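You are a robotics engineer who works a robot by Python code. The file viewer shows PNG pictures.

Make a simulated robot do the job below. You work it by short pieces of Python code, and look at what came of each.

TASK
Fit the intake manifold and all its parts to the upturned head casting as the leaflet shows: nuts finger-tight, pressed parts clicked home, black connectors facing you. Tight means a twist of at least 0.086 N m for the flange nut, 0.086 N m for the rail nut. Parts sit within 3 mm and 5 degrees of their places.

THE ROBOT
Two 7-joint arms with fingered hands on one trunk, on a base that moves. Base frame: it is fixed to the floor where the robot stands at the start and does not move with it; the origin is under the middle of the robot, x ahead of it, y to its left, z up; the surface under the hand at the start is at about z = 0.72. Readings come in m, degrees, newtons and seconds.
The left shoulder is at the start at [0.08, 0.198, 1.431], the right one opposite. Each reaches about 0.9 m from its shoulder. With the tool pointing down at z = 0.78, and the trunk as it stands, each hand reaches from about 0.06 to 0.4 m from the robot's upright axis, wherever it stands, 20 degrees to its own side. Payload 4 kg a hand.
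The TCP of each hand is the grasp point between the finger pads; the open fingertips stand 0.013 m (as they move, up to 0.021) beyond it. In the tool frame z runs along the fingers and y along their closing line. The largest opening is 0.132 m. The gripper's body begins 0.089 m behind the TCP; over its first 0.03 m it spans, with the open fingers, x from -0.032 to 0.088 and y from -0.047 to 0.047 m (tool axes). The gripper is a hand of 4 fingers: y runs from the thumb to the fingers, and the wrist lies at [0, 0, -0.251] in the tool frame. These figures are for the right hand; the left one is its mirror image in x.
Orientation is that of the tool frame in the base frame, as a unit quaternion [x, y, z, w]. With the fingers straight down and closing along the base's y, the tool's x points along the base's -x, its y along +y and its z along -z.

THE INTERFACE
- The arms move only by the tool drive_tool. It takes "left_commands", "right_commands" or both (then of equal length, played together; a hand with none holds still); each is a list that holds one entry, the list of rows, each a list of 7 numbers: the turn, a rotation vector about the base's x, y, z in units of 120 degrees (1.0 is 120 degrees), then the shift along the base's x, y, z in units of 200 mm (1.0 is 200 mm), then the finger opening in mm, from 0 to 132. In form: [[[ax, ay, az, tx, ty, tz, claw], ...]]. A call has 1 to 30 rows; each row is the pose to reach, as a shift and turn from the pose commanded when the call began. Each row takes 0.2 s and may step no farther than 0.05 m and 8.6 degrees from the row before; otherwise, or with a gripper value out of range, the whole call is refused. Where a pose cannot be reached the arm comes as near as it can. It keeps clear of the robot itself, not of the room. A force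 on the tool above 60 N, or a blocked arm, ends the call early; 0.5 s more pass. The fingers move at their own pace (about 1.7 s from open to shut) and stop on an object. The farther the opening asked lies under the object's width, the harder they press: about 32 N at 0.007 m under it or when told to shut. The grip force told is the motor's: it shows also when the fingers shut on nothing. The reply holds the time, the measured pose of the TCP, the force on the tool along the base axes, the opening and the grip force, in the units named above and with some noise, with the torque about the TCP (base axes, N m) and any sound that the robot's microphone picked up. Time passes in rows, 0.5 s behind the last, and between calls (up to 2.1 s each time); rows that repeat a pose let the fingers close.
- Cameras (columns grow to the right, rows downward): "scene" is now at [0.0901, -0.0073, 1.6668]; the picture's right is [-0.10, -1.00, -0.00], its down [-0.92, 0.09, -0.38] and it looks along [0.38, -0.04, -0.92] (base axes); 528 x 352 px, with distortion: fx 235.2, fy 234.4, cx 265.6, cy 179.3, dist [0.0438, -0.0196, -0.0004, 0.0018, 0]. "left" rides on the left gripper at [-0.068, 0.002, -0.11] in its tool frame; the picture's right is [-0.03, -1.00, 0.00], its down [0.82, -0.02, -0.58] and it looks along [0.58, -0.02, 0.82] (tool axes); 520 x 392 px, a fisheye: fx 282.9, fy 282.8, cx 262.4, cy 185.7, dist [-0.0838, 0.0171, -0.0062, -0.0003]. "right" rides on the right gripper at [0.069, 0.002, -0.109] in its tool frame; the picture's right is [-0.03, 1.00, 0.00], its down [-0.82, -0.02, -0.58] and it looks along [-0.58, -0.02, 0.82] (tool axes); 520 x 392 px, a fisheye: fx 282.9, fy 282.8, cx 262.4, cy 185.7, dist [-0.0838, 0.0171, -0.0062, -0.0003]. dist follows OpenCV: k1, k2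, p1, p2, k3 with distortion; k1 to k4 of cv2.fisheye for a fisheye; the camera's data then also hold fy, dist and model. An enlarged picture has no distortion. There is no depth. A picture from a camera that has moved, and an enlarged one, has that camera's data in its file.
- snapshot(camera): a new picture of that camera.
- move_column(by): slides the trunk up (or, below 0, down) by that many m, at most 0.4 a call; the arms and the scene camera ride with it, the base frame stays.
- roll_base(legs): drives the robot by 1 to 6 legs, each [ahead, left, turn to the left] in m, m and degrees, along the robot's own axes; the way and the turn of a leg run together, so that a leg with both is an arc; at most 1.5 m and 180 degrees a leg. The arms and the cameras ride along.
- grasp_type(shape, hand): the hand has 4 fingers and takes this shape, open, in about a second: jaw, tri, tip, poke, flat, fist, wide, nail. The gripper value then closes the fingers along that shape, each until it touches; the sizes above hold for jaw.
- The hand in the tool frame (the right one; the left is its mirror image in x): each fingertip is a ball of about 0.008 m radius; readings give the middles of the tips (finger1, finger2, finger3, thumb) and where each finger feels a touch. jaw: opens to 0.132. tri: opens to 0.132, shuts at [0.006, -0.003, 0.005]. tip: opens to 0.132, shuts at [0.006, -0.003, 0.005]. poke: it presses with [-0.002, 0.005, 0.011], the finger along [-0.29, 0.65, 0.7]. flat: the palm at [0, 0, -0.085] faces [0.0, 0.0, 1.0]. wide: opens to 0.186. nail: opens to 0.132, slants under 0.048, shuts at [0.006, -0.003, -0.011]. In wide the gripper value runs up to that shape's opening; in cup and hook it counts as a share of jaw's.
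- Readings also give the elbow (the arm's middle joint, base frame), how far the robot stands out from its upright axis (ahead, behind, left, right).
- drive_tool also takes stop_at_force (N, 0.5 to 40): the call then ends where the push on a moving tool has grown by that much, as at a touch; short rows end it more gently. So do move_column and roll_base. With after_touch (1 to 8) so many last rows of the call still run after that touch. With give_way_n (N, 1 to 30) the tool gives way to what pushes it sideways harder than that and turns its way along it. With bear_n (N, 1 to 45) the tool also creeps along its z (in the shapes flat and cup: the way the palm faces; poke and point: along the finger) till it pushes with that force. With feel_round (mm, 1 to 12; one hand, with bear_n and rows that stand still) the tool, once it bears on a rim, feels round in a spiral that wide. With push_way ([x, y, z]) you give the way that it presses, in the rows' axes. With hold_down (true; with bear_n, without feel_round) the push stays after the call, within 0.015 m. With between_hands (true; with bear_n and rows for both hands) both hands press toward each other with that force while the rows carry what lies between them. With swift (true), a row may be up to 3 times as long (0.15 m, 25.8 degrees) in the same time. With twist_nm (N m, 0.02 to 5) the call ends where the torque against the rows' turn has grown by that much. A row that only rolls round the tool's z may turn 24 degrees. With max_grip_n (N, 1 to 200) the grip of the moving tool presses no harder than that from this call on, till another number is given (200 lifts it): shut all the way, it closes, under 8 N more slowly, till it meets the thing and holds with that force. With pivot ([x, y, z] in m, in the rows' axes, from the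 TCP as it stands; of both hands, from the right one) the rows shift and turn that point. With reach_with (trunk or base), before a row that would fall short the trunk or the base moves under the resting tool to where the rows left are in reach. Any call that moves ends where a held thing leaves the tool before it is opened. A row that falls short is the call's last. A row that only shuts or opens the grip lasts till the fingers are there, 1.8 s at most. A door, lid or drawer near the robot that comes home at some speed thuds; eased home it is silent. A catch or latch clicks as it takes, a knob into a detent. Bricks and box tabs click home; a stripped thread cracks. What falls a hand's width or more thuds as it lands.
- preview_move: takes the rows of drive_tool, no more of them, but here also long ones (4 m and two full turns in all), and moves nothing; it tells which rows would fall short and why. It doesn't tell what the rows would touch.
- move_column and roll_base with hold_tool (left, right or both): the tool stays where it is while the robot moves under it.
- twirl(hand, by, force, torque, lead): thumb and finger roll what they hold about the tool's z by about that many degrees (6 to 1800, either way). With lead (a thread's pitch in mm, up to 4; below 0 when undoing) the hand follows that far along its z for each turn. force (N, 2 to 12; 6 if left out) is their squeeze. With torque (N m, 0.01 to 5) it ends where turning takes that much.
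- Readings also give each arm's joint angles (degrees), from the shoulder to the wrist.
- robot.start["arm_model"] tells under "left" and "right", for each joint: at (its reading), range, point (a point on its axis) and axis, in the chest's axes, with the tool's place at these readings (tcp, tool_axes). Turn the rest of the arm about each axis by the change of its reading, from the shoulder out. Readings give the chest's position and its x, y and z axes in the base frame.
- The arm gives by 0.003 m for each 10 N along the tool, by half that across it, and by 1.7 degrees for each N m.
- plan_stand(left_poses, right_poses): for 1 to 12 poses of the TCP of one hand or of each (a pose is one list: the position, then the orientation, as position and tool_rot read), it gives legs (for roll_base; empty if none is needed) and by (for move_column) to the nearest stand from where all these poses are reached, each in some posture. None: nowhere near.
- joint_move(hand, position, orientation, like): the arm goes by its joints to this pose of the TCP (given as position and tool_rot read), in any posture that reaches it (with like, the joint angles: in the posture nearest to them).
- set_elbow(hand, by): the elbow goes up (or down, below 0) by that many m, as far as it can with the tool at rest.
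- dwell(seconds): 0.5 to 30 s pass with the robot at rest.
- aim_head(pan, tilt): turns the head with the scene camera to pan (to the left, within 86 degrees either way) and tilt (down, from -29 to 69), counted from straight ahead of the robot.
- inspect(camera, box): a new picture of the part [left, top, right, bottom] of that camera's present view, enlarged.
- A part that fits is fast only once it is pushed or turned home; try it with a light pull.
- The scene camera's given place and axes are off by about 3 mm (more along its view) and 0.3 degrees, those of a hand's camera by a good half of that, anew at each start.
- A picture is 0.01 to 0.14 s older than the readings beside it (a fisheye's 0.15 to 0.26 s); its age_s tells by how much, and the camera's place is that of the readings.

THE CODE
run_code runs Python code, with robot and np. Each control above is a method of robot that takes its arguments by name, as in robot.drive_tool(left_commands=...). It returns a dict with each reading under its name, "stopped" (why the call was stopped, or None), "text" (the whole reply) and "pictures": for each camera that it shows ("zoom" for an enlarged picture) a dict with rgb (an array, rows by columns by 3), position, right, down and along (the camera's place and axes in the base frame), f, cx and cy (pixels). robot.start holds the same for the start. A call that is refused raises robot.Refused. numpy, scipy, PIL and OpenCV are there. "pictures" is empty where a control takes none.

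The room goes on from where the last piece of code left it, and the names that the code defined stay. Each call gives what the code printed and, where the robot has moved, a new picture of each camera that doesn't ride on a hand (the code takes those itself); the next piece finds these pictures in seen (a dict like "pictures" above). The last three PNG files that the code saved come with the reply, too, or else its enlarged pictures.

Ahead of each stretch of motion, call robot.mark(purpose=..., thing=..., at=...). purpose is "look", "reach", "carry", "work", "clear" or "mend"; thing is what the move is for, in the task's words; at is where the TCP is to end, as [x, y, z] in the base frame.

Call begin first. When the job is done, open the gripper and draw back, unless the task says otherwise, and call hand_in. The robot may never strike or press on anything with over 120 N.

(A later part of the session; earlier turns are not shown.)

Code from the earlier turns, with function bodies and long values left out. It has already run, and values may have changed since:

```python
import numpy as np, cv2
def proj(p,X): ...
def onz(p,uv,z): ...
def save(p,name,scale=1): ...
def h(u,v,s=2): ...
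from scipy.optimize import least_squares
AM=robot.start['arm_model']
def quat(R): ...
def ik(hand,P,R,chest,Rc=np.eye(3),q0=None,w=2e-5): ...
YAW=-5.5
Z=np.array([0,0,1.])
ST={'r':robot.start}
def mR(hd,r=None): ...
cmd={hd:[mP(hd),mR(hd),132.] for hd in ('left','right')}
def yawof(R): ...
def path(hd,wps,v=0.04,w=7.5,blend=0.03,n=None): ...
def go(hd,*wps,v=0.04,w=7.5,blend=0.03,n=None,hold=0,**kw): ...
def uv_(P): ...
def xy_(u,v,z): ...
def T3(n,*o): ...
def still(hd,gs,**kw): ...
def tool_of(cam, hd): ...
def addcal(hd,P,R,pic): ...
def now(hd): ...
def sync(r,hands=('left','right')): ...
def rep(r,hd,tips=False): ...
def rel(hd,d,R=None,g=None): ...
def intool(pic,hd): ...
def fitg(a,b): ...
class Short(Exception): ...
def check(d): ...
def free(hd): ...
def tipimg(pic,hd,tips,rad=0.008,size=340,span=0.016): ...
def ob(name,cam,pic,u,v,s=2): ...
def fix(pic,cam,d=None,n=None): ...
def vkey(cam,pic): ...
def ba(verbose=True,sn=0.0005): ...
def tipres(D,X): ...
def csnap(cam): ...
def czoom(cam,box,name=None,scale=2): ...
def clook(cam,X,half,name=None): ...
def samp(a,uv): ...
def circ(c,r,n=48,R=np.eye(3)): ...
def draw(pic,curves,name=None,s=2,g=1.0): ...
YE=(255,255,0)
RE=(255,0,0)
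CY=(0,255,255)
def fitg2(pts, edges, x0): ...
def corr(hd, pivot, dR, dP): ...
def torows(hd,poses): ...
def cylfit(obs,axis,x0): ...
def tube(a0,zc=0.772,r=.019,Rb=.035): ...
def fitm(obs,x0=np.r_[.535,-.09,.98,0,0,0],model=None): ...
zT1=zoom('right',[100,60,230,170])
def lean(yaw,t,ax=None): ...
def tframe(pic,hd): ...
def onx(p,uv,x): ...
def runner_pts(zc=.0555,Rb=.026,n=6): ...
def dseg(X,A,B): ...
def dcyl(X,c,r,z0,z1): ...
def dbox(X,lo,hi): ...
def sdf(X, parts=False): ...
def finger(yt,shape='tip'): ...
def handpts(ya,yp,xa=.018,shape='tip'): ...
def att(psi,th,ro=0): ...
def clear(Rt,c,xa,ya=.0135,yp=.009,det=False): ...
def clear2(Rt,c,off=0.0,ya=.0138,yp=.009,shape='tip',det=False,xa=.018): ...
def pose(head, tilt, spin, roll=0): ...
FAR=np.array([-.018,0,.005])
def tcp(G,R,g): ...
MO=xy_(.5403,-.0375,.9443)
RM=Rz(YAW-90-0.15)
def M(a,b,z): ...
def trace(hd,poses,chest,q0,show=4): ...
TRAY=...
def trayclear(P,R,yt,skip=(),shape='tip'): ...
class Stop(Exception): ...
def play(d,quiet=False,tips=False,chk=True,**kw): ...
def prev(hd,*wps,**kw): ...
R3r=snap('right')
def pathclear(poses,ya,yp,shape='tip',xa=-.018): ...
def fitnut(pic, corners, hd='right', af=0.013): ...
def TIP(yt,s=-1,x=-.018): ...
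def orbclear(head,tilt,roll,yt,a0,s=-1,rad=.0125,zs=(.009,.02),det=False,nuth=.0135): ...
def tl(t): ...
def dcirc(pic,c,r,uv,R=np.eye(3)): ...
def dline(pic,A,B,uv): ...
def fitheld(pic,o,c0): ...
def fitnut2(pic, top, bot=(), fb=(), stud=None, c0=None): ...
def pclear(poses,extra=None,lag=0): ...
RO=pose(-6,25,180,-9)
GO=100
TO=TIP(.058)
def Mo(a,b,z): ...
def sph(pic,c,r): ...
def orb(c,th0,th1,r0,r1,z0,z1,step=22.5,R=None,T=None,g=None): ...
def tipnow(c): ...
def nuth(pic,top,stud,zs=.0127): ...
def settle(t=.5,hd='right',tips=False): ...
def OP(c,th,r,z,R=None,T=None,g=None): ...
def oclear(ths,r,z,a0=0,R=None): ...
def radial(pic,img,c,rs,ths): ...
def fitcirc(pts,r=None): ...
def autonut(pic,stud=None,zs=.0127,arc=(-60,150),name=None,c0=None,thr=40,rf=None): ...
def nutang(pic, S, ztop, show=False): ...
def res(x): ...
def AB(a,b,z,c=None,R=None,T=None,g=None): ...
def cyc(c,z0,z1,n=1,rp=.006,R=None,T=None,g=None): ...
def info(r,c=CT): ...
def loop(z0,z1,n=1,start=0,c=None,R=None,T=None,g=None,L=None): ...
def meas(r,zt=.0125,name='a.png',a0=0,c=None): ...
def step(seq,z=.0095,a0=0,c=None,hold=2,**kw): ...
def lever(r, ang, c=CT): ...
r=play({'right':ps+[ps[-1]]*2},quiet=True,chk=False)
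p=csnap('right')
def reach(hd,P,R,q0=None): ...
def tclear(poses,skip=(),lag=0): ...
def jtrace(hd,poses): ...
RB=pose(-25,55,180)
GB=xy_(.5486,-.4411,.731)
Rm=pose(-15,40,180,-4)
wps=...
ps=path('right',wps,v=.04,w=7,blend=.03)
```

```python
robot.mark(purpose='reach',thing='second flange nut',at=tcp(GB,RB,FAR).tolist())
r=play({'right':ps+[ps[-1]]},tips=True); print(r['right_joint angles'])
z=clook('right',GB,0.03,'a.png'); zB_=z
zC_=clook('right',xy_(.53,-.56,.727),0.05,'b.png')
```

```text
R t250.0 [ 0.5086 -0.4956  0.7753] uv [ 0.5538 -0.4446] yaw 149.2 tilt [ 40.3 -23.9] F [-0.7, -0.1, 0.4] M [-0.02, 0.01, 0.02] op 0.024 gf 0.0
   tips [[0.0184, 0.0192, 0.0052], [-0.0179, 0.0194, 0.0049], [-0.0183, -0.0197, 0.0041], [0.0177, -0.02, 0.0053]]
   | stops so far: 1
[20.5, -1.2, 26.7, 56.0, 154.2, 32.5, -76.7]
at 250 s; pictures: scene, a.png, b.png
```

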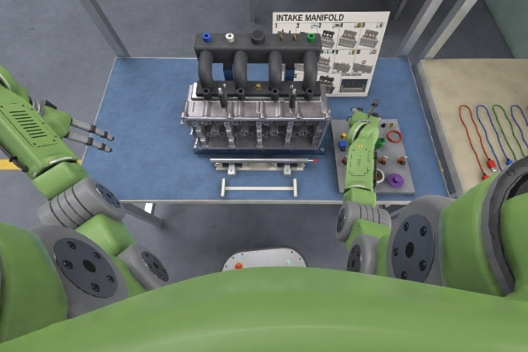

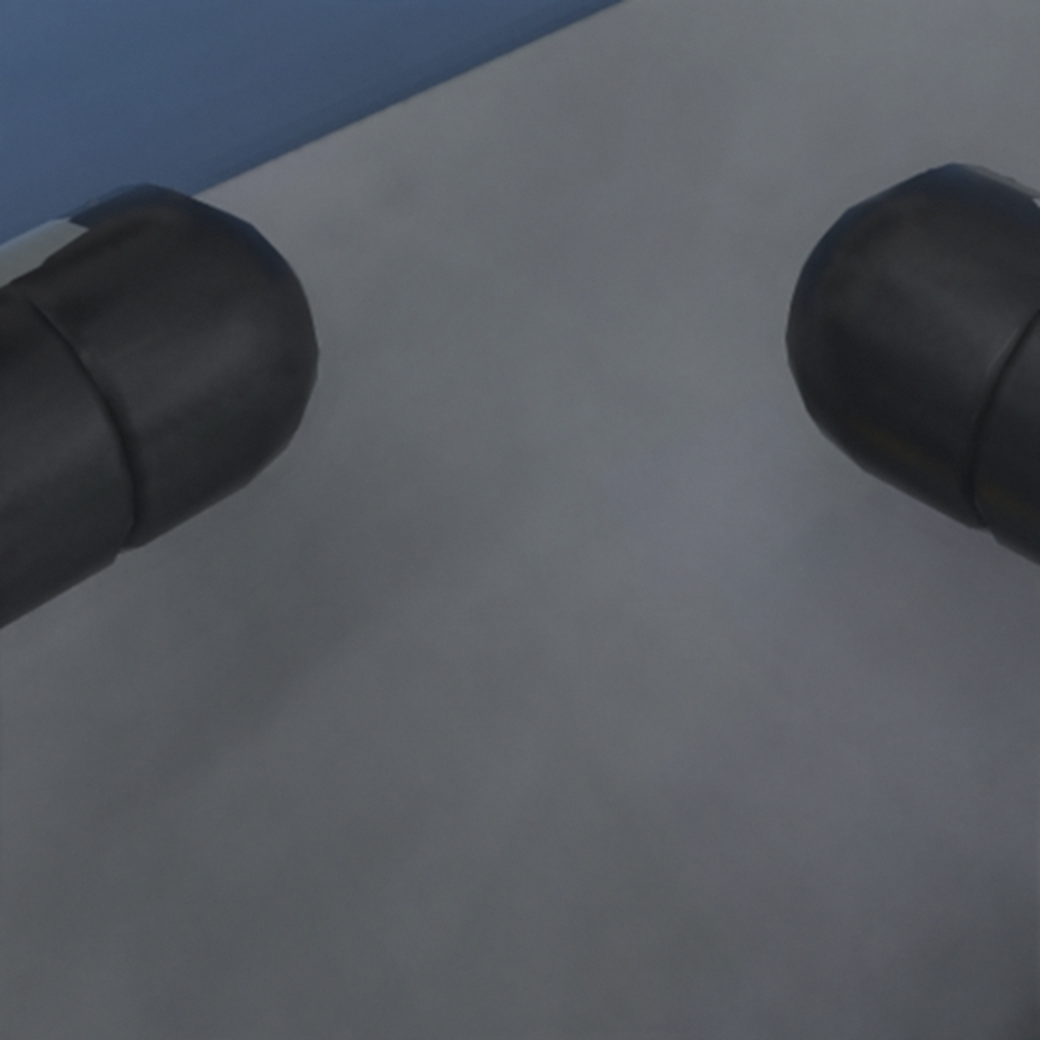

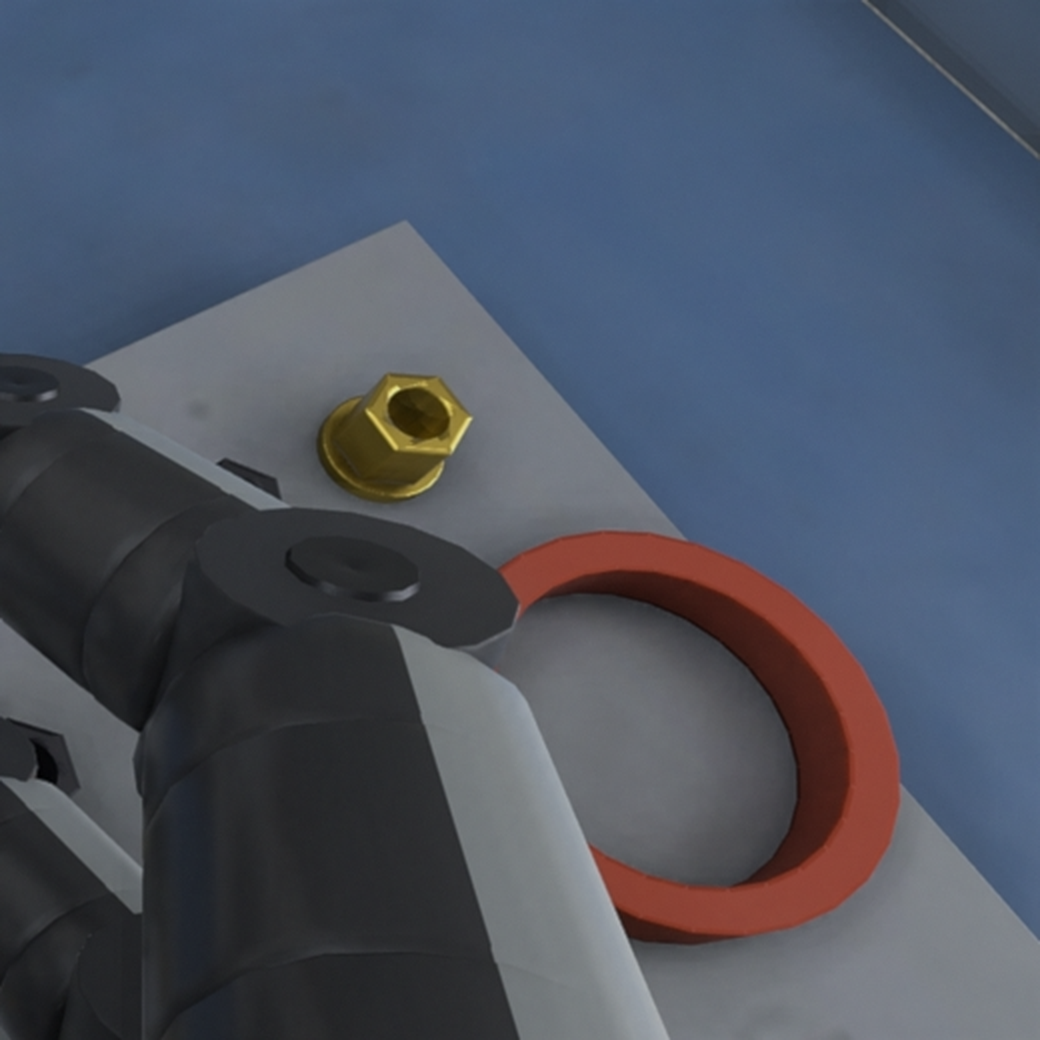

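```python
p=csnap('right'); draw(p,[(GB,YE)],'a.png')
s=clook('scene',xy_(.5,-.46,.73),0.13,'b.png')
print([ (k,v['rgb'].shape) for k,v in seen.items()])
```

```text
[('scene', (352, 528, 3))]
at 250 s; pictures: a.png, b.png
```

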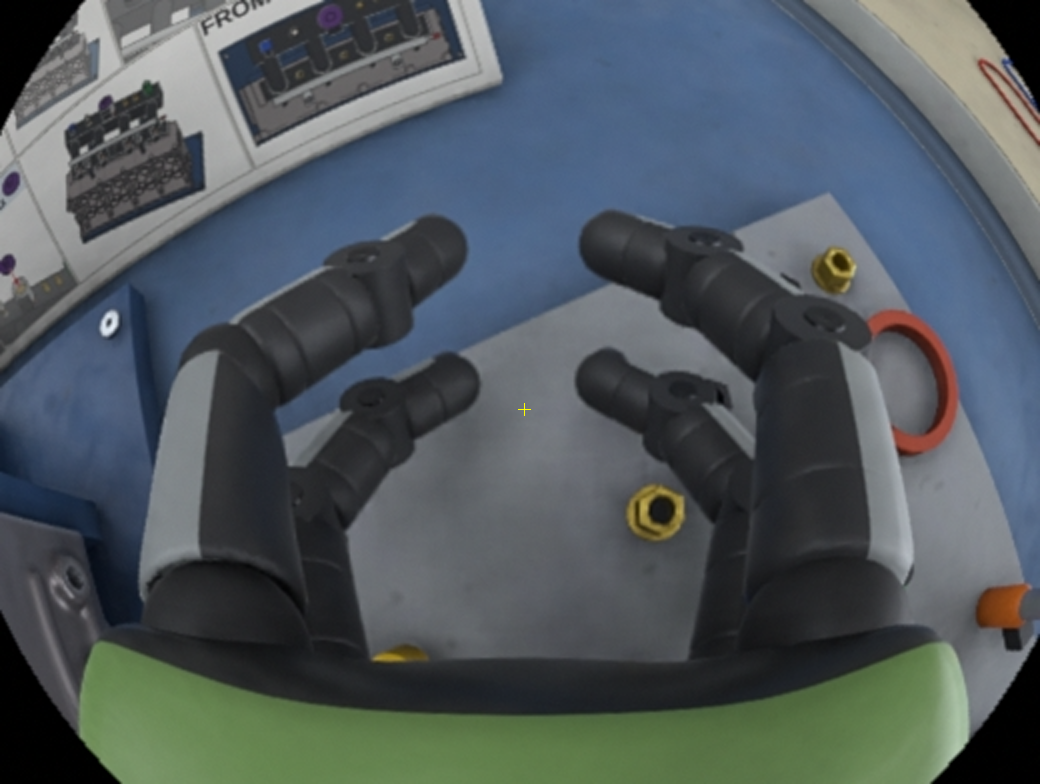

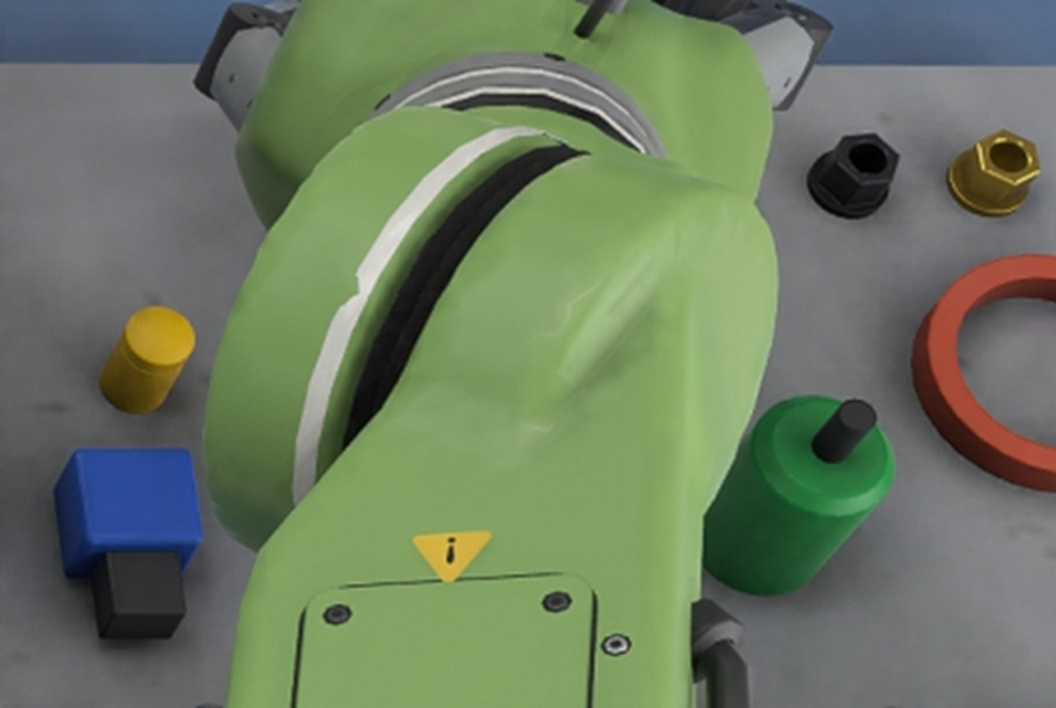

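```python
save(R3r,'a.png',2); save(zT1,'b.png',2)
GB2=onz(p,h(660,510),.731); print(uv_(GB2))
zB_=clook('right',GB2,0.02,'c.png')
```

```text
[ 0.5029 -0.4629  0.731 ]
at 250 s; pictures: a.png, b.png, c.png
```

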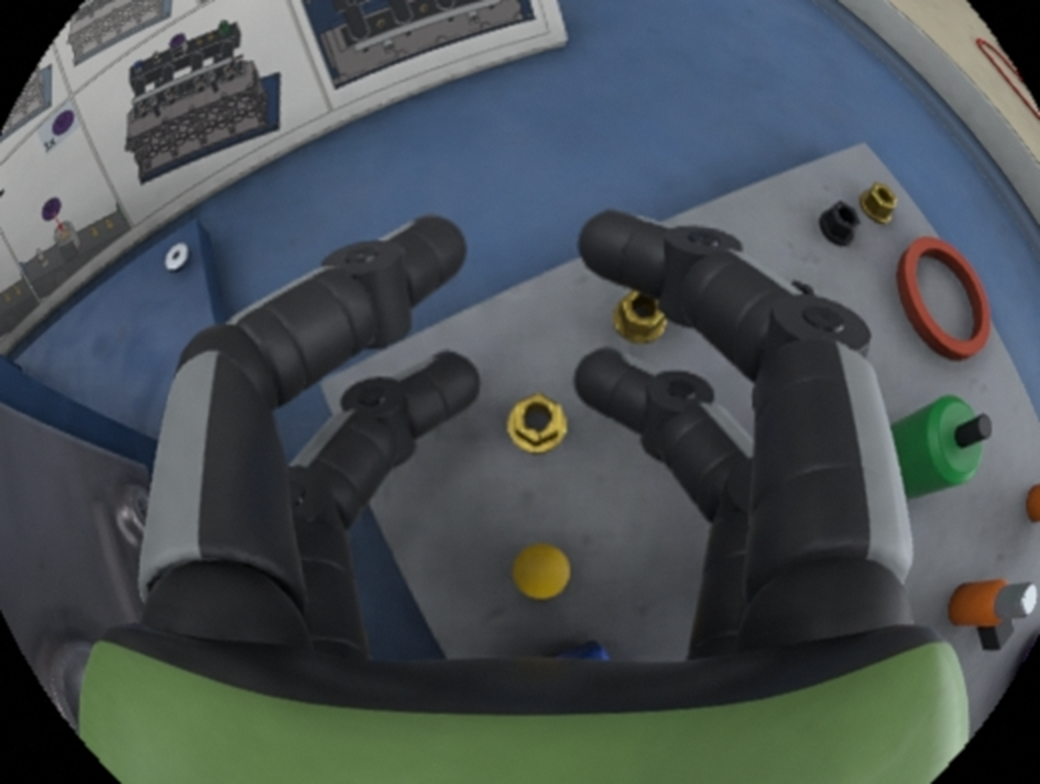

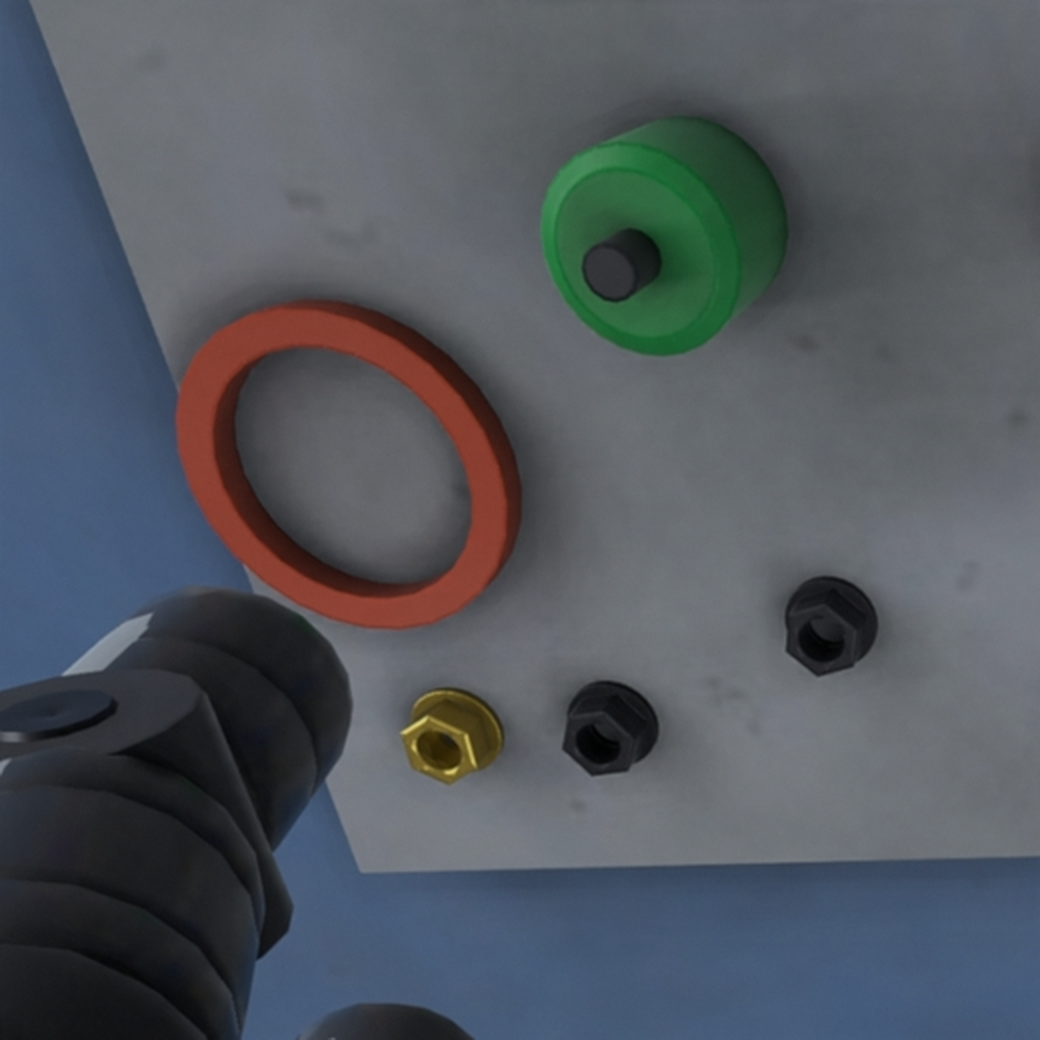

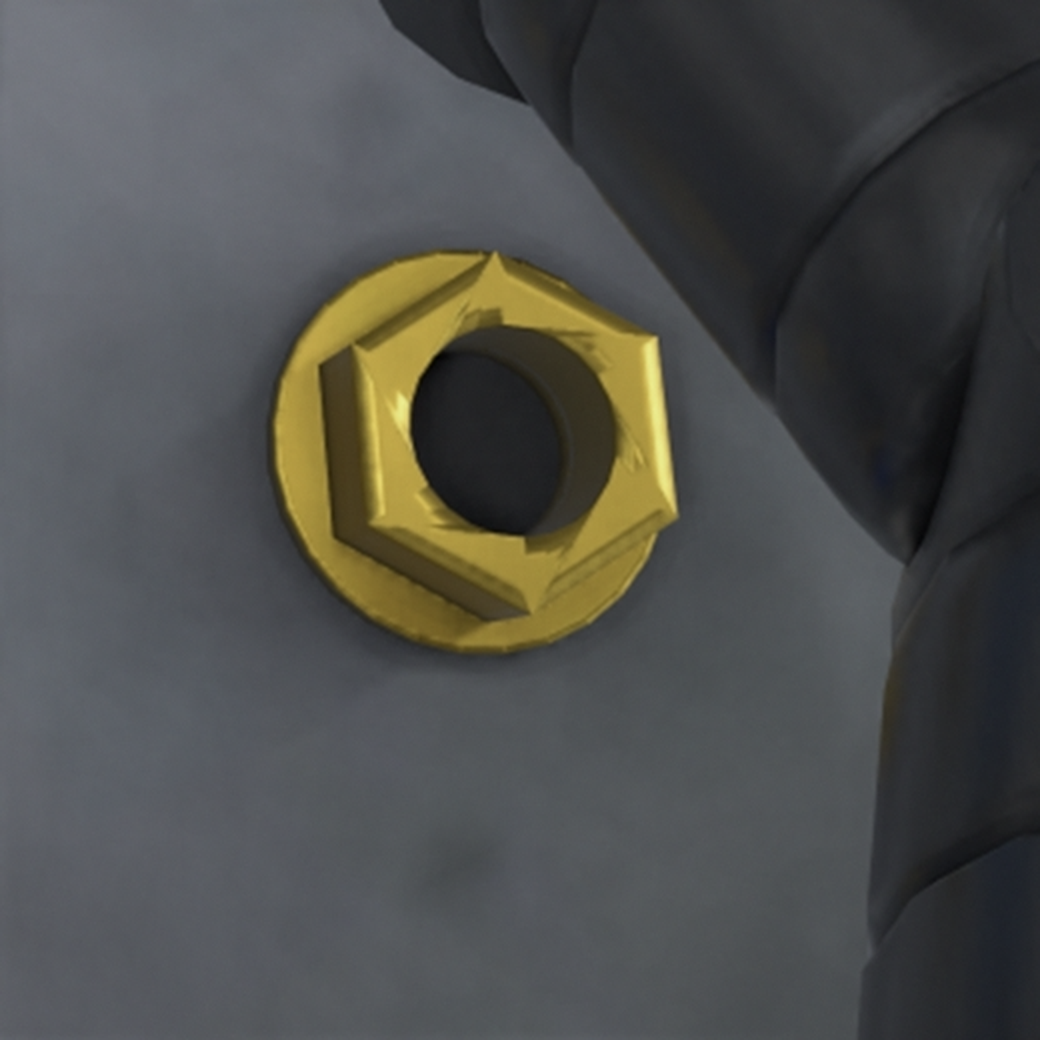

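```python
def fittop(pic,top,z=.7315,af=.013):
    def res(x):
        c=np.r_[x[:2],z if z else x[3]]; out=[]
        for k,uv in enumerate(top):
            a=np.radians(YAW)+x[2]-k*np.pi/3
            if uv: out+=list(proj(pic,c+af/np.sqrt(3)*np.array([np.cos(a),np.sin(a),0]))-h(*uv))
        return np.array(out)
    c=onz(pic,h(*np.mean([t for t in top if t],0)),z or .7315)
    s=min((least_squares(res,np.r_[c[:2],a0,.7315],x_scale=[.001,.001,.1,.001]) for a0 in (-1,-.5,0,.5)),key=lambda s:s.cost)
    c=np.r_[s.x[:2],z or s.x[3]]; print('top',uv_(c),'corner heading %.1f res %.1f'%(np.degrees(s.x[2]),np.abs(s.fun).max())); return c,np.degrees(s.x[2])
cB,hB=fittop(zB_,[(497,251),(659,336),(679,519),(533,617),(369,527),(353,342)]); fittop(zB_,[(497,251),(659,336),(679,519),(533,617),(369,527),(353,342)],None)
cC,hC=fittop(zC_,[(388,374),(439,376),(473,418),(451,456),(396,451),(364,410)])
TRAY['nutB']=(*uv_(cB)[:2],.009,.732)
for hdg in (-20,-25,-30):
    R=pose(hdg,55,180); P=tcp(cB,R,FAR); print(hdg,reach('right',P,R),trayclear(P,R,.02,skip=('nutB',)))
# the ring
def fitring(pic,pts,z):
    W=np.array([onz(pic,h(*q),z) for q in pts]); x,e=fitcirc(W); return uv_(np.r_[x[:2],z]),x[2],e
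for zz in (.725,.727,.729): print(zz,fitring(zC_,[(500,568),(550,541),(610,531),(690,543),(760,578),(830,640),(880,710),(899,790),(888,850),(850,897),(790,927),(720,935),(650,922)],zz))
```

```text
top [ 0.5024 -0.4634  0.7315] corner heading -25.0 res 1.1
top [ 0.5024 -0.4631  0.7329] corner heading -25.0 res 0.6
top [ 0.5445 -0.574   0.7315] corner heading 358.0 res 0.8
-20 (array([ 27., -14.,  70.,   3., 163.,   4., -76.]), np.float64(8.1)) {'green': np.float64(-12.4), 'tray': np.float64(3.5), 'bnut1': np.float64(17.1), 'white': np.float64(19.0)}
-25 (array([ 26., -13.,  44.,  41., 163.,  21., -82.]), np.float64(0.0)) {'green': np.float64(-8.1), 'tray': np.float64(3.5), 'bnut1': np.float64(18.9), 'inj2': np.float64(22.2)}
-30 (array([ 23.,  -5.,  25.,  58., 149.,  29., -68.]), np.float64(0.0)) {'green': np.float64(-4.1), 'tray': np.float64(3.5), 'inj2': np.float64(20.4), 'capA': np.float64(20.4)}
0.725 (array([ -49.9024, -271.1172,    0.725 ]), np.float64(275.16755607381145), np.float64(0.014586260928865613))
0.727 (array([ 0.4919, -0.5775,  0.727 ]), np.float64(0.028836404336396608), np.float64(3.7373737450083905e-05))
0.729 (array([ 0.492 , -0.5756,  0.729 ]), np.float64(0.028489386176002218), np.float64(3.7079782378043186e-05))
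at 250 s; pictures: none, as the robot has not moved
```

```python
def fitcirc(pts,r=None):
    p=pts[:,:2]; A=np.c_[2*p,np.ones(len(p))]; q=np.linalg.lstsq(A,(p**2).sum(1),rcond=None)[0]; x0=np.r_[q[:2],np.sqrt(q[2]+q[:2]@q[:2])]
    s=least_squares(lambda x:np.linalg.norm(p-x[:2],axis=1)-(x[2] if r is None else r),x0,loss='cauchy',f_scale=6e-5,x_scale=.001); return s.x,np.median(np.abs(s.fun))
t1=zT1 if 'raw' in zT1 else fix(zT1,'right')
print('bottom',fitring(t1,[(655,121),(690,118),(730,129),(760,152),(780,188),(788,230),(780,265)],.721))
for zz in (.748,.752,.756): print(zz,fitring(t1,[(543,230),(550,185),(575,155),(620,142),(700,180),(740,265),(720,330),(660,355),(580,315)],zz))
print('nipple',uv_(onz(t1,h(610,270),.769)))
for zz in (.726,.728,.73): print('ring',zz,fitring(t1,[(178,420),(190,365),(235,320),(300,305),(400,628),(330,620),(260,580),(205,510)],zz))
print('ring bottom',fitring(t1,[(350,303),(420,335),(480,390),(515,455),(521,510),(505,560)],.721))
```

```text
bottom (array([ 0.4533, -0.5048,  0.721 ]), np.float64(0.014717627973913947), np.float64(3.9795780253112575e-05))
0.748 (array([ 0.4547, -0.5074,  0.748 ]), np.float64(0.015353899015033565), np.float64(5.62544435304211e-05))
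0.752 (array([ 0.4541, -0.5061,  0.752 ]), np.float64(0.015136993538037349), np.float64(5.590838622554668e-05))
0.756 (array([ 0.4534, -0.5048,  0.756 ]), np.float64(0.01492008980266817), np.float64(5.555497434730182e-05))
nipple [ 0.4536 -0.5057  0.769 ]
ring 0.726 (array([ 0.4941, -0.5769,  0.726 ]), np.float64(0.029476181746170543), np.float64(5.6194983768312334e-05))
ring 0.728 (array([ 0.4936, -0.5758,  0.728 ]), np.float64(0.029283025811135118), np.float64(5.5792251601535434e-05))
ring 0.73 (array([ 0.493 , -0.5747,  0.73  ]), np.float64(0.02908987008974447), np.float64(5.538962291001294e-05))
ring bottom (array([ 0.4929, -0.5762,  0.721 ]), np.float64(0.028285975844072633), np.float64(9.324223022375358e-05))
at 250 s; pictures: none, as the robot has not moved
```

```python
TRAY['green']=(.4535,-.505,.015,.756); TRAY['nip']=(.4535,-.505,.004,.769); TRAY['ring']=(.493,-.576,.029,.7285); TRAY['nutC']=(*uv_(cC)[:2],.009,.732)
for hdg in (-28,-31,-34):
    R=pose(hdg,55,180); P=tcp(cB,R,FAR); print(hdg,reach('right',P,R),trayclear(P,R,.019,skip=('nutB',)))
for hdg in (-45,-52,-58,-62):
  for t in (50,55):
    R=pose(hdg,t,180); P=tcp(cC,R,FAR); print(hdg,t,reach('right',P,R),trayclear(P,R,.018,skip=('nutC','nutB')))
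```

```text
-28 (array([ 24.,  -6.,  25.,  58., 155.,  28., -75.]), np.float64(0.0)) {'green': np.float64(-4.5), 'tray': np.float64(3.5), 'nip': np.float64(6.5), 'bnut1': np.float64(19.8)}
-31 (array([ 23.,  -5.,  25.,  58., 146.,  30., -66.]), np.float64(0.0)) {'green': np.float64(-1.9), 'tray': np.float64(3.5), 'nip': np.float64(9.1), 'inj2': np.float64(20.1)}
-34 (array([ 21.,  -5.,  25.,  57., 139.,  32., -57.]), np.float64(0.0)) {'green': np.float64(0.2), 'tray': np.float64(3.5), 'nip': np.float64(11.2), 'inj2': np.float64(19.5)}
-45 50 (array([ 29.,  24.,  11.,  38., 137.,  34., -54.]), np.float64(0.0)) {'bnut2': np.float64(0.5), 'ring': np.float64(0.5), 'tray': np.float64(3.5), 'nip': np.float64(27.6)}
-45 55 (array([ 29.,  23.,   8.,  41., 127.,  29., -42.]), np.float64(0.0)) {'bnut2': np.float64(-0.4), 'ring': np.float64(-0.1), 'tray': np.float64(3.5), 'nip': np.float64(18.6)}
-52 50 (array([ 27.,  27.,   9.,  35., 125.,  39., -40.]), np.float64(0.0)) {'ring': np.float64(-0.8), 'bnut2': np.float64(2.9), 'tray': np.float64(3.5), 'nip': np.float64(26.1)}
-52 55 (array([ 26.,  28.,   4.,  38., 115.,  36., -29.]), np.float64(0.0)) {'ring': np.float64(-1.2), 'bnut2': np.float64(2.1), 'tray': np.float64(3.5), 'nip': np.float64(17.1)}
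-58 50 (array([ 25.,  34.,   2.,  33., 118.,  44., -30.]), np.float64(0.0)) {'ring': np.float64(-1.6), 'tray': np.float64(3.5), 'bnut2': np.float64(5.2), 'nip': np.float64(23.8)}
-58 55 (array([ 24.,  34.,  -0.,  33., 107.,  42., -19.]), np.float64(0.0)) {'ring': np.float64(-1.9), 'tray': np.float64(3.5), 'bnut2': np.float64(4.3), 'nip': np.float64(14.7)}
-62 50 (array([ 24.,  39.,  -2.,  29., 113.,  47., -23.]), np.float64(0.0)) {'ring': np.float64(-1.9), 'tray': np.float64(3.5), 'bnut2': np.float64(6.9), 'nip': np.float64(23.7)}
-62 55 (array([ 23.,  40.,  -4.,  28., 102.,  45., -12.]), np.float64(0.0)) {'ring': np.float64(-2.2), 'tray': np.float64(3.5), 'bnut2': np.float64(6.0), 'nip': np.float64(15.1)}
at 250 s; pictures: none, as the robot has not moved
```

```python
RB=pose(-35,52,180); GB=cB+[0,0,-.001]; print(trayclear(tcp(GB,RB,FAR),RB,.02,skip=('nutB',)))
P,R=now('right'); off=cmd['right'][0]-P; print('cmd-meas',off)
ps=path('right',[(tcp(GB+Z*.022,RB,FAR),RB,24),(tcp(GB+Z*.004,RB,FAR),RB,24)],v=.014,w=4,blend=.008); print(len(ps),tclear(ps,skip=('nutB',)))
robot.mark(purpose='reach',thing='second flange nut',at=tcp(GB,RB,FAR).tolist())
r=play({'right':ps+[ps[-1]]}); P,R=now('right'); print('grip',uv_(P+R@FAR),'nut',uv_(cB))
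z=clook('right',GB,0.025); draw(z,[(P+R@FAR,YE),(sph(z,P+R@TIP(.02),.008),YE),(sph(z,P+R@TIP(.02,1),.008),YE),(circ(cB,.0075),CY)],'a.png')
```

```text
{'green': np.float64(-0.0), 'tray': np.float64(2.5), 'nip': np.float64(11.0), 'capA': np.float64(21.1)}
cmd-meas [ 0.0006  0.0008 -0.0007]
7 (-0.0, 6, 'green')
R t251.8 [ 0.4605 -0.5146  0.7529] uv [ 0.5077 -0.4681] yaw 139.6 tilt [ 34.4 -29.1] F [-0.9, 0.6, 0.2] M [-0.02, 0.02, -0.01] op 0.024 gf 0.1
   | right_touch: [-, [-0.0157, 0.0485, -0.0236], -, -] | stops so far: 1
grip [ 0.5019 -0.4639  0.7357] nut [ 0.5024 -0.4634  0.7315]
at 252 s; pictures: scene, a.png
```

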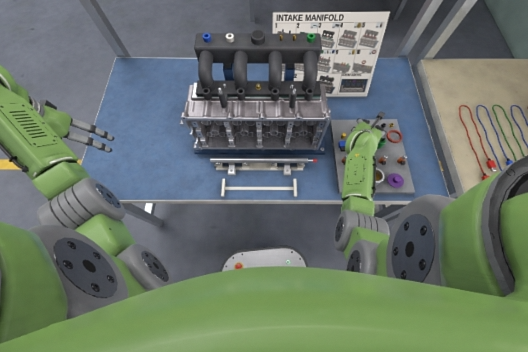

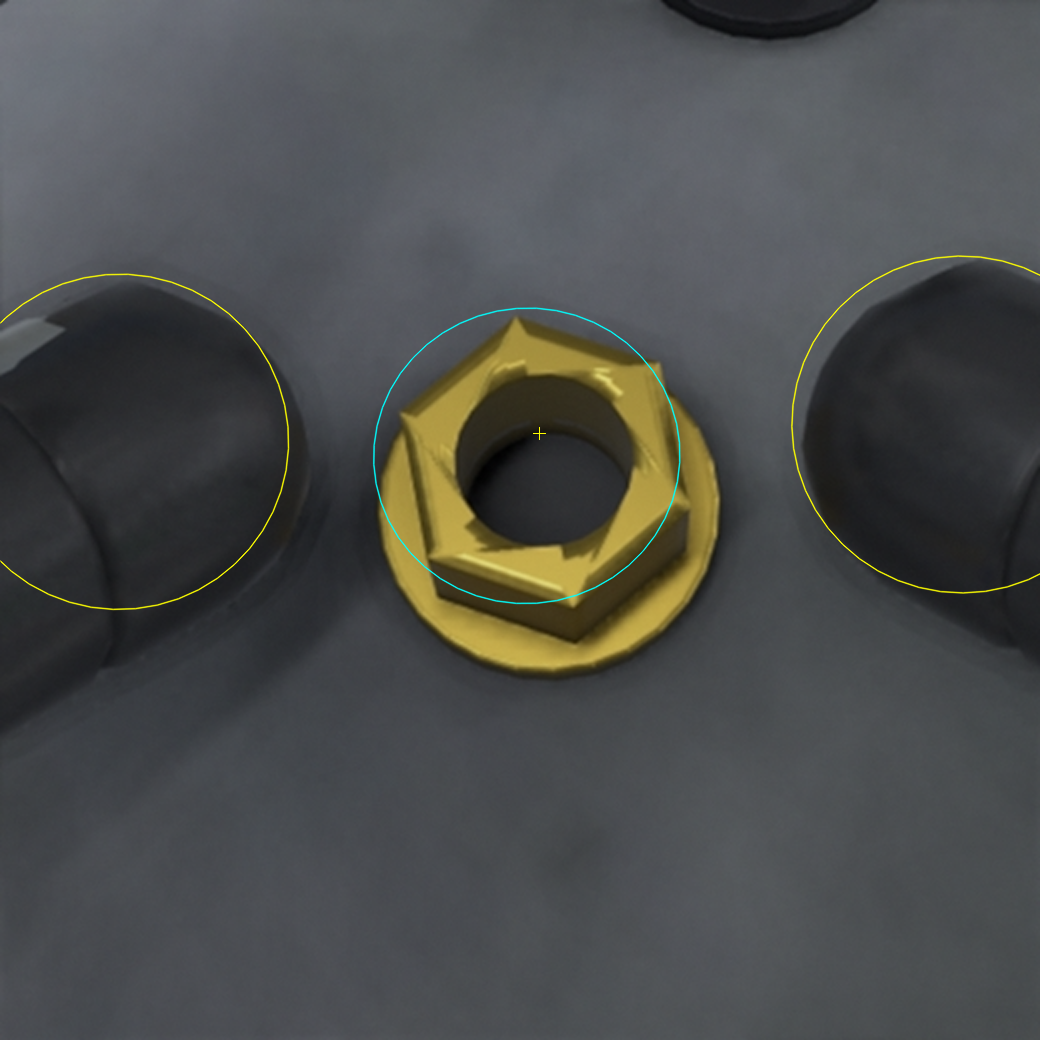

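```python
s0=clook('scene',xy_(.4535,-.505,.74),0.04); draw(s0,[(circ(xy_(.4535,-.505,.721),.0148),YE),(circ(xy_(.4535,-.505,.769),.0037),RE)],'b.png')
RB=pose(-39,52,180); GB=cB+[0,0,-.0012]
print(trayclear(tcp(GB,RB,FAR),RB,.0175,skip=('nutB',)))
ps=[(tcp(GB+Z*.004,pose(-37,52,180),FAR),pose(-37,52,180),19),(tcp(GB+Z*.002,RB,FAR),RB,19),(tcp(GB,RB,FAR),RB,19)]
r=play({'right':ps},tips=True); P,R=now('right'); print('grip',uv_(P+R@FAR),'nut',uv_(cB))
z=clook('right',GB,0.025,'a.png')
```

```text
{'tray': np.float64(2.3), 'green': np.float64(4.2), 'nip': np.float64(13.4), 'bnut1': np.float64(21.4)}
R t253.0 [ 0.4603 -0.515   0.749 ] uv [ 0.5076 -0.4685] yaw 135.5 tilt [ 32.2 -31.6] F [0.0, 0.4, -0.5] M [0.02, -0.02, -0.01] op 0.0182 gf 0.1
   tips [[0.0179, 0.0172, 0.0058], [-0.0179, 0.021, 0.0065], [-0.0185, -0.0212, 0.007], [0.0185, -0.0176, 0.0055]]
   | stops so far: 1
grip [ 0.502  -0.464   0.7317] nut [ 0.5024 -0.4634  0.7315]
at 253 s; pictures: scene, b.png, a.png
```

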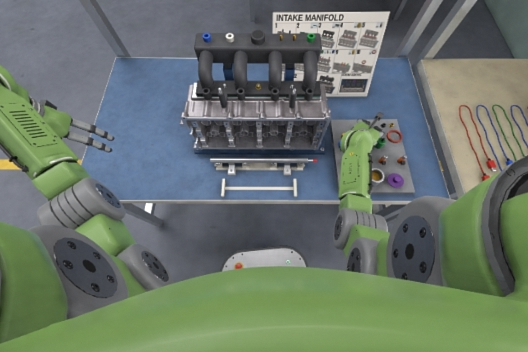

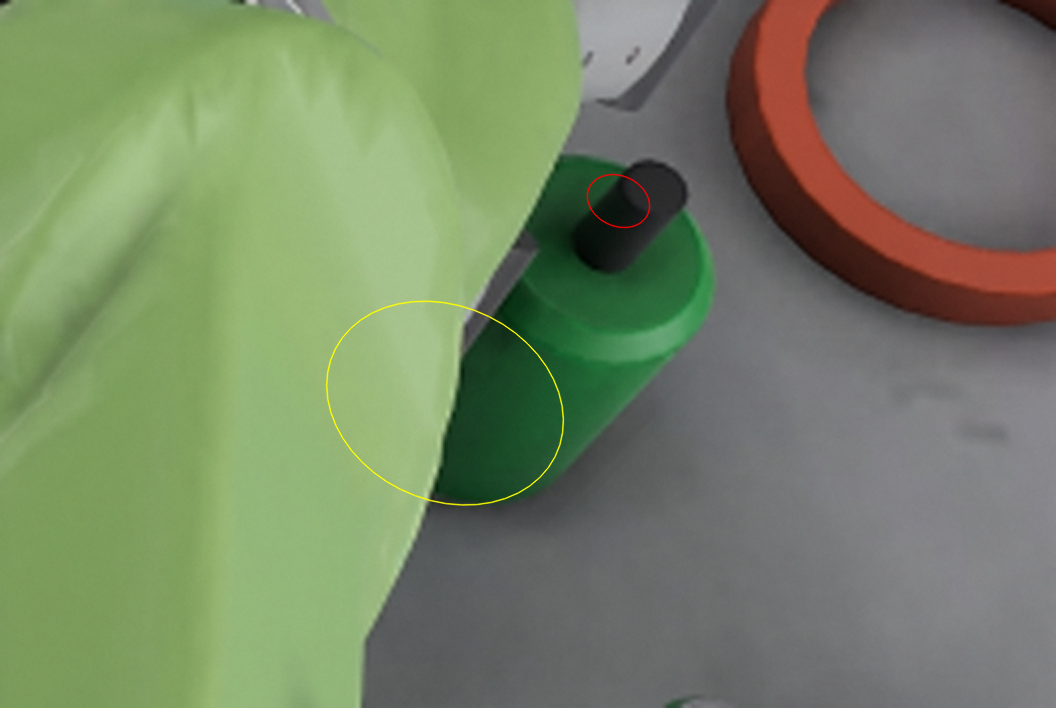

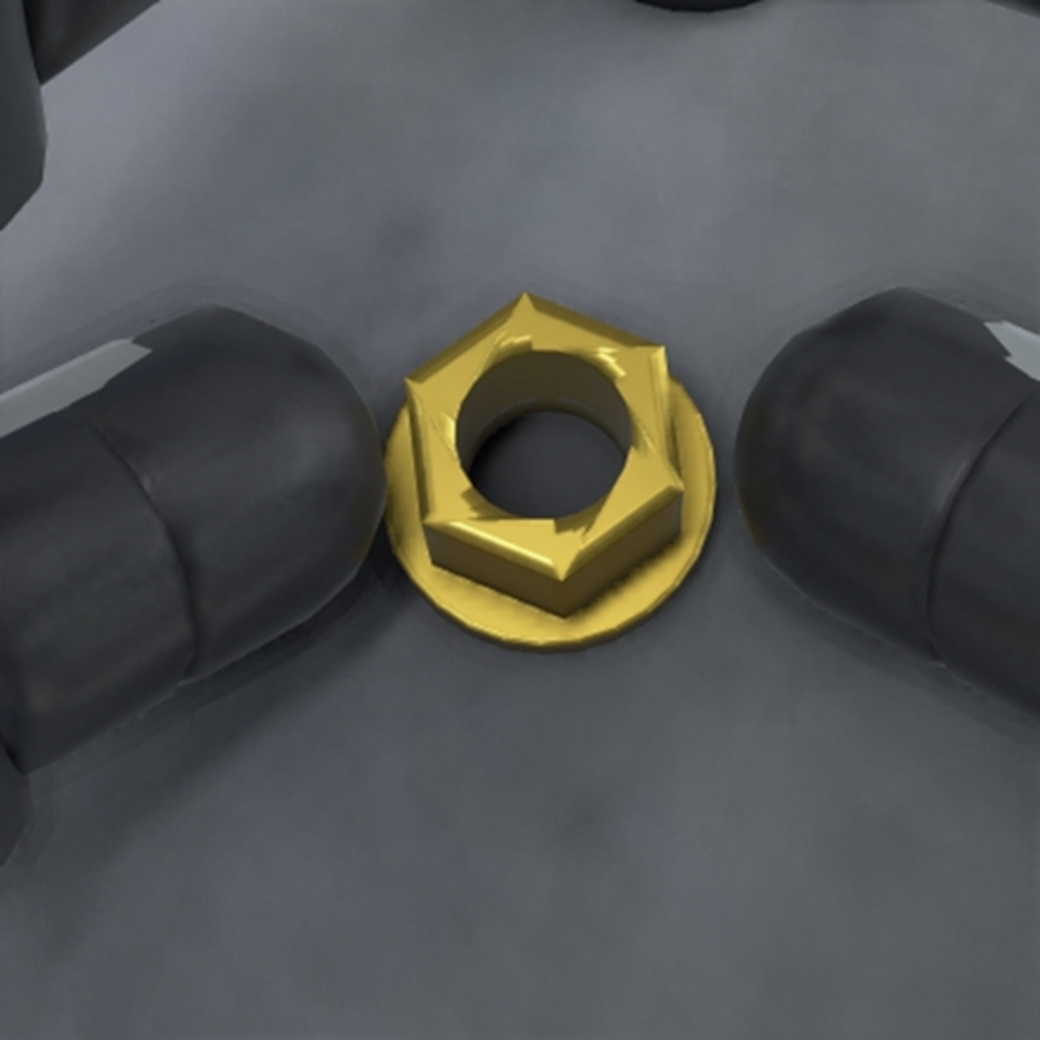

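```python
P0,R0_,_=cmd['right']; P1=P0-Z*.0013
r=play({'right':[(P1,R0_,19),(P1,R0_,0)]},tips=True,max_grip_n=10,chk=False)
z=clook('right',GB,0.025,'a.png')
s0=clook('scene',xy_(.4535,-.505,.74),0.04); draw(s0,[(circ(xy_(.4535,-.505,.721),.0148),YE),(circ(xy_(.4535,-.505,.769),.0037),RE)],'b.png')
```

```text
R t254.3 [ 0.4606 -0.5152  0.748 ] uv [ 0.5079 -0.4687] yaw 135.4 tilt [ 32.2 -31.6] F [1.0, -0.3, 0.6] M [0.0, 0.01, 0.0] op 0.0005 gf 9.7
   tips [[0.0185, 0.007, 0.0047], [-0.0178, 0.0125, 0.0047], [-0.0183, -0.0119, 0.0054], [0.0185, -0.0046, 0.0048]]
   | right_touch: [-, [-0.0193, 0.0078, 0.0045], [-0.0179, -0.0057, 0.0061], -] | stops so far: 1
at 254 s; pictures: scene, a.png, b.png
```

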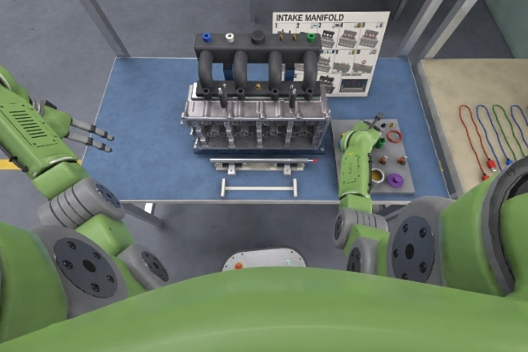

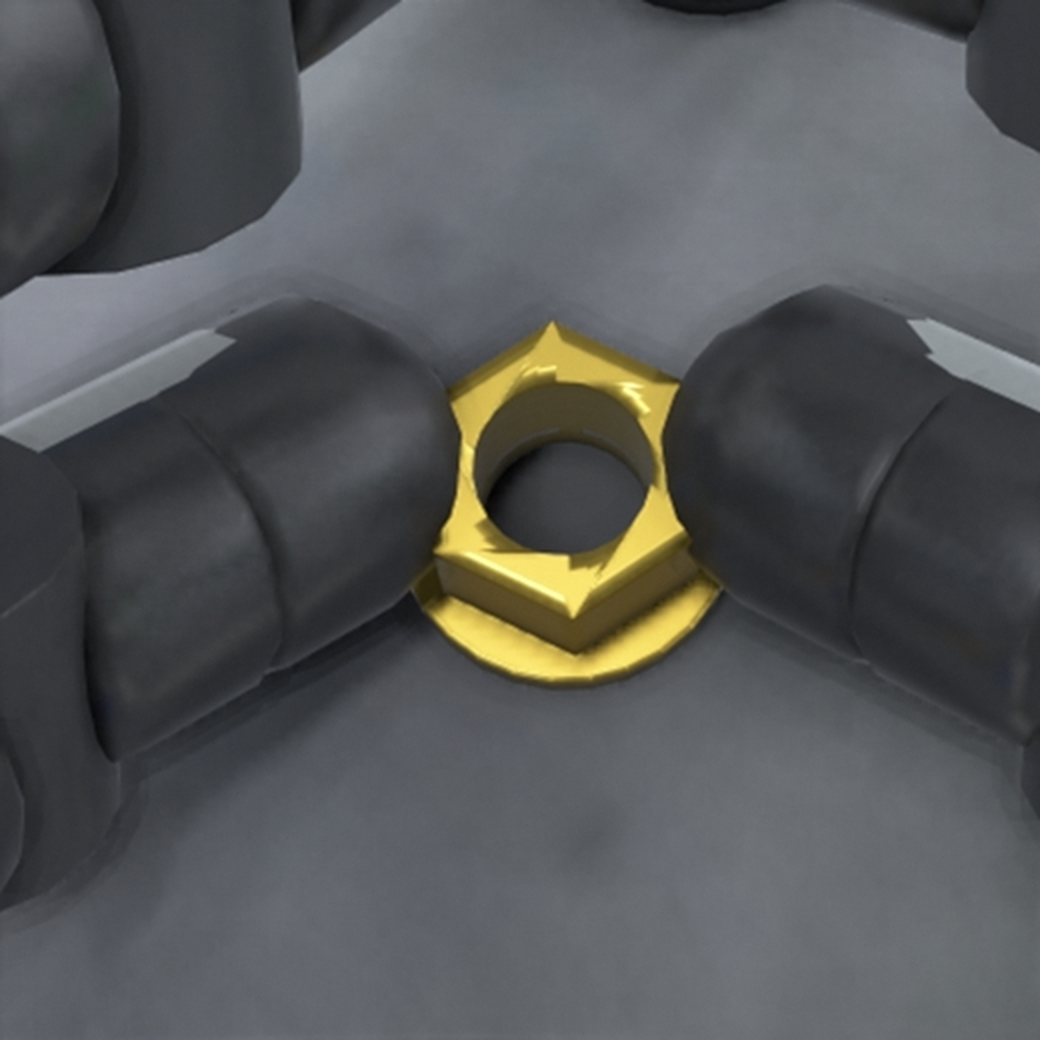

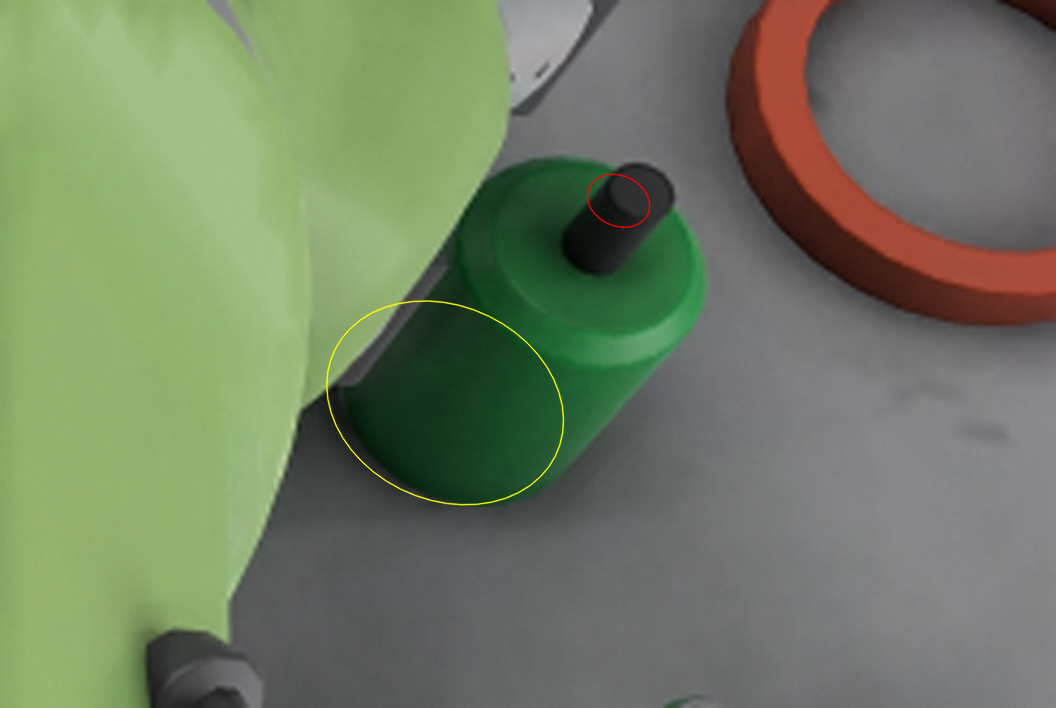

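```python
def carrynut(a,tilt=59,first=.10):
    P0,R0_,_=cmd['right']; RP_=pose(0,tilt,180); Rm=pose(-14,56,180); G0=P0+R0_@FAR
    wps=[(P0+Z*first,R0_,0),(tcp(xy_(.505,-.39,1.0),Rm,FAR),Rm,0),(tcp(Mo(max(.17,a+.06),-.035,.105),RP_,FAR),RP_,0),(tcp(Mo(a,-.025,.098),RP_,FAR),RP_,0),(tcp(Mo(a,-.012,.052),RP_,FAR),RP_,0),(tcp(Mo(a,-.002,.029),RP_,FAR),RP_,0)]
    ps=path('right',wps,v=.036,w=7,blend=.022); return ps,RP_
ps,RP_=carrynut(.1072); print(len(ps),pclear(ps),tclear(ps[1:],skip=('nutB',)))
robot.mark(purpose='carry',thing='second flange nut to the right stud',at=tcp(Mo(.1072,0,.019),RP_,FAR).tolist())
r=play({'right':ps+[ps[-1]]*2},tips=True); TRAY.pop('nutB')
z=clook('right',Mo(.1072,0,.02),0.022,'a.png'); P,R=now('right'); print('grip M',(P+R@FAR-MO)@RM)
```

```text
19 (4.3, (18, 'runner', 4)) (30.3, 17, 'casting')
R t258.8 [ 0.5255 -0.1983  0.9915] uv [ 0.5421 -0.1471] yaw 174.3 tilt [48.7 -4.9] F [-0.2, 0.1, 0.1] M [0.02, -0.03, 0.03] op 0.0005 gf 9.9
   tips [[0.0182, 0.0051, 0.0045], [-0.0185, 0.0112, 0.0046], [-0.0178, -0.0101, 0.0053], [0.0185, -0.0036, 0.0043]]
   | right_mean force: [-0.27, 0.28, 0.11] | right_touch: [-, [-0.0184, 0.0074, 0.0055], [-0.0178, -0.0065, 0.0049], -] | stops so far: 1
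grip M [ 0.1096 -0.003   0.0292]
at 259 s; pictures: scene, a.png
```

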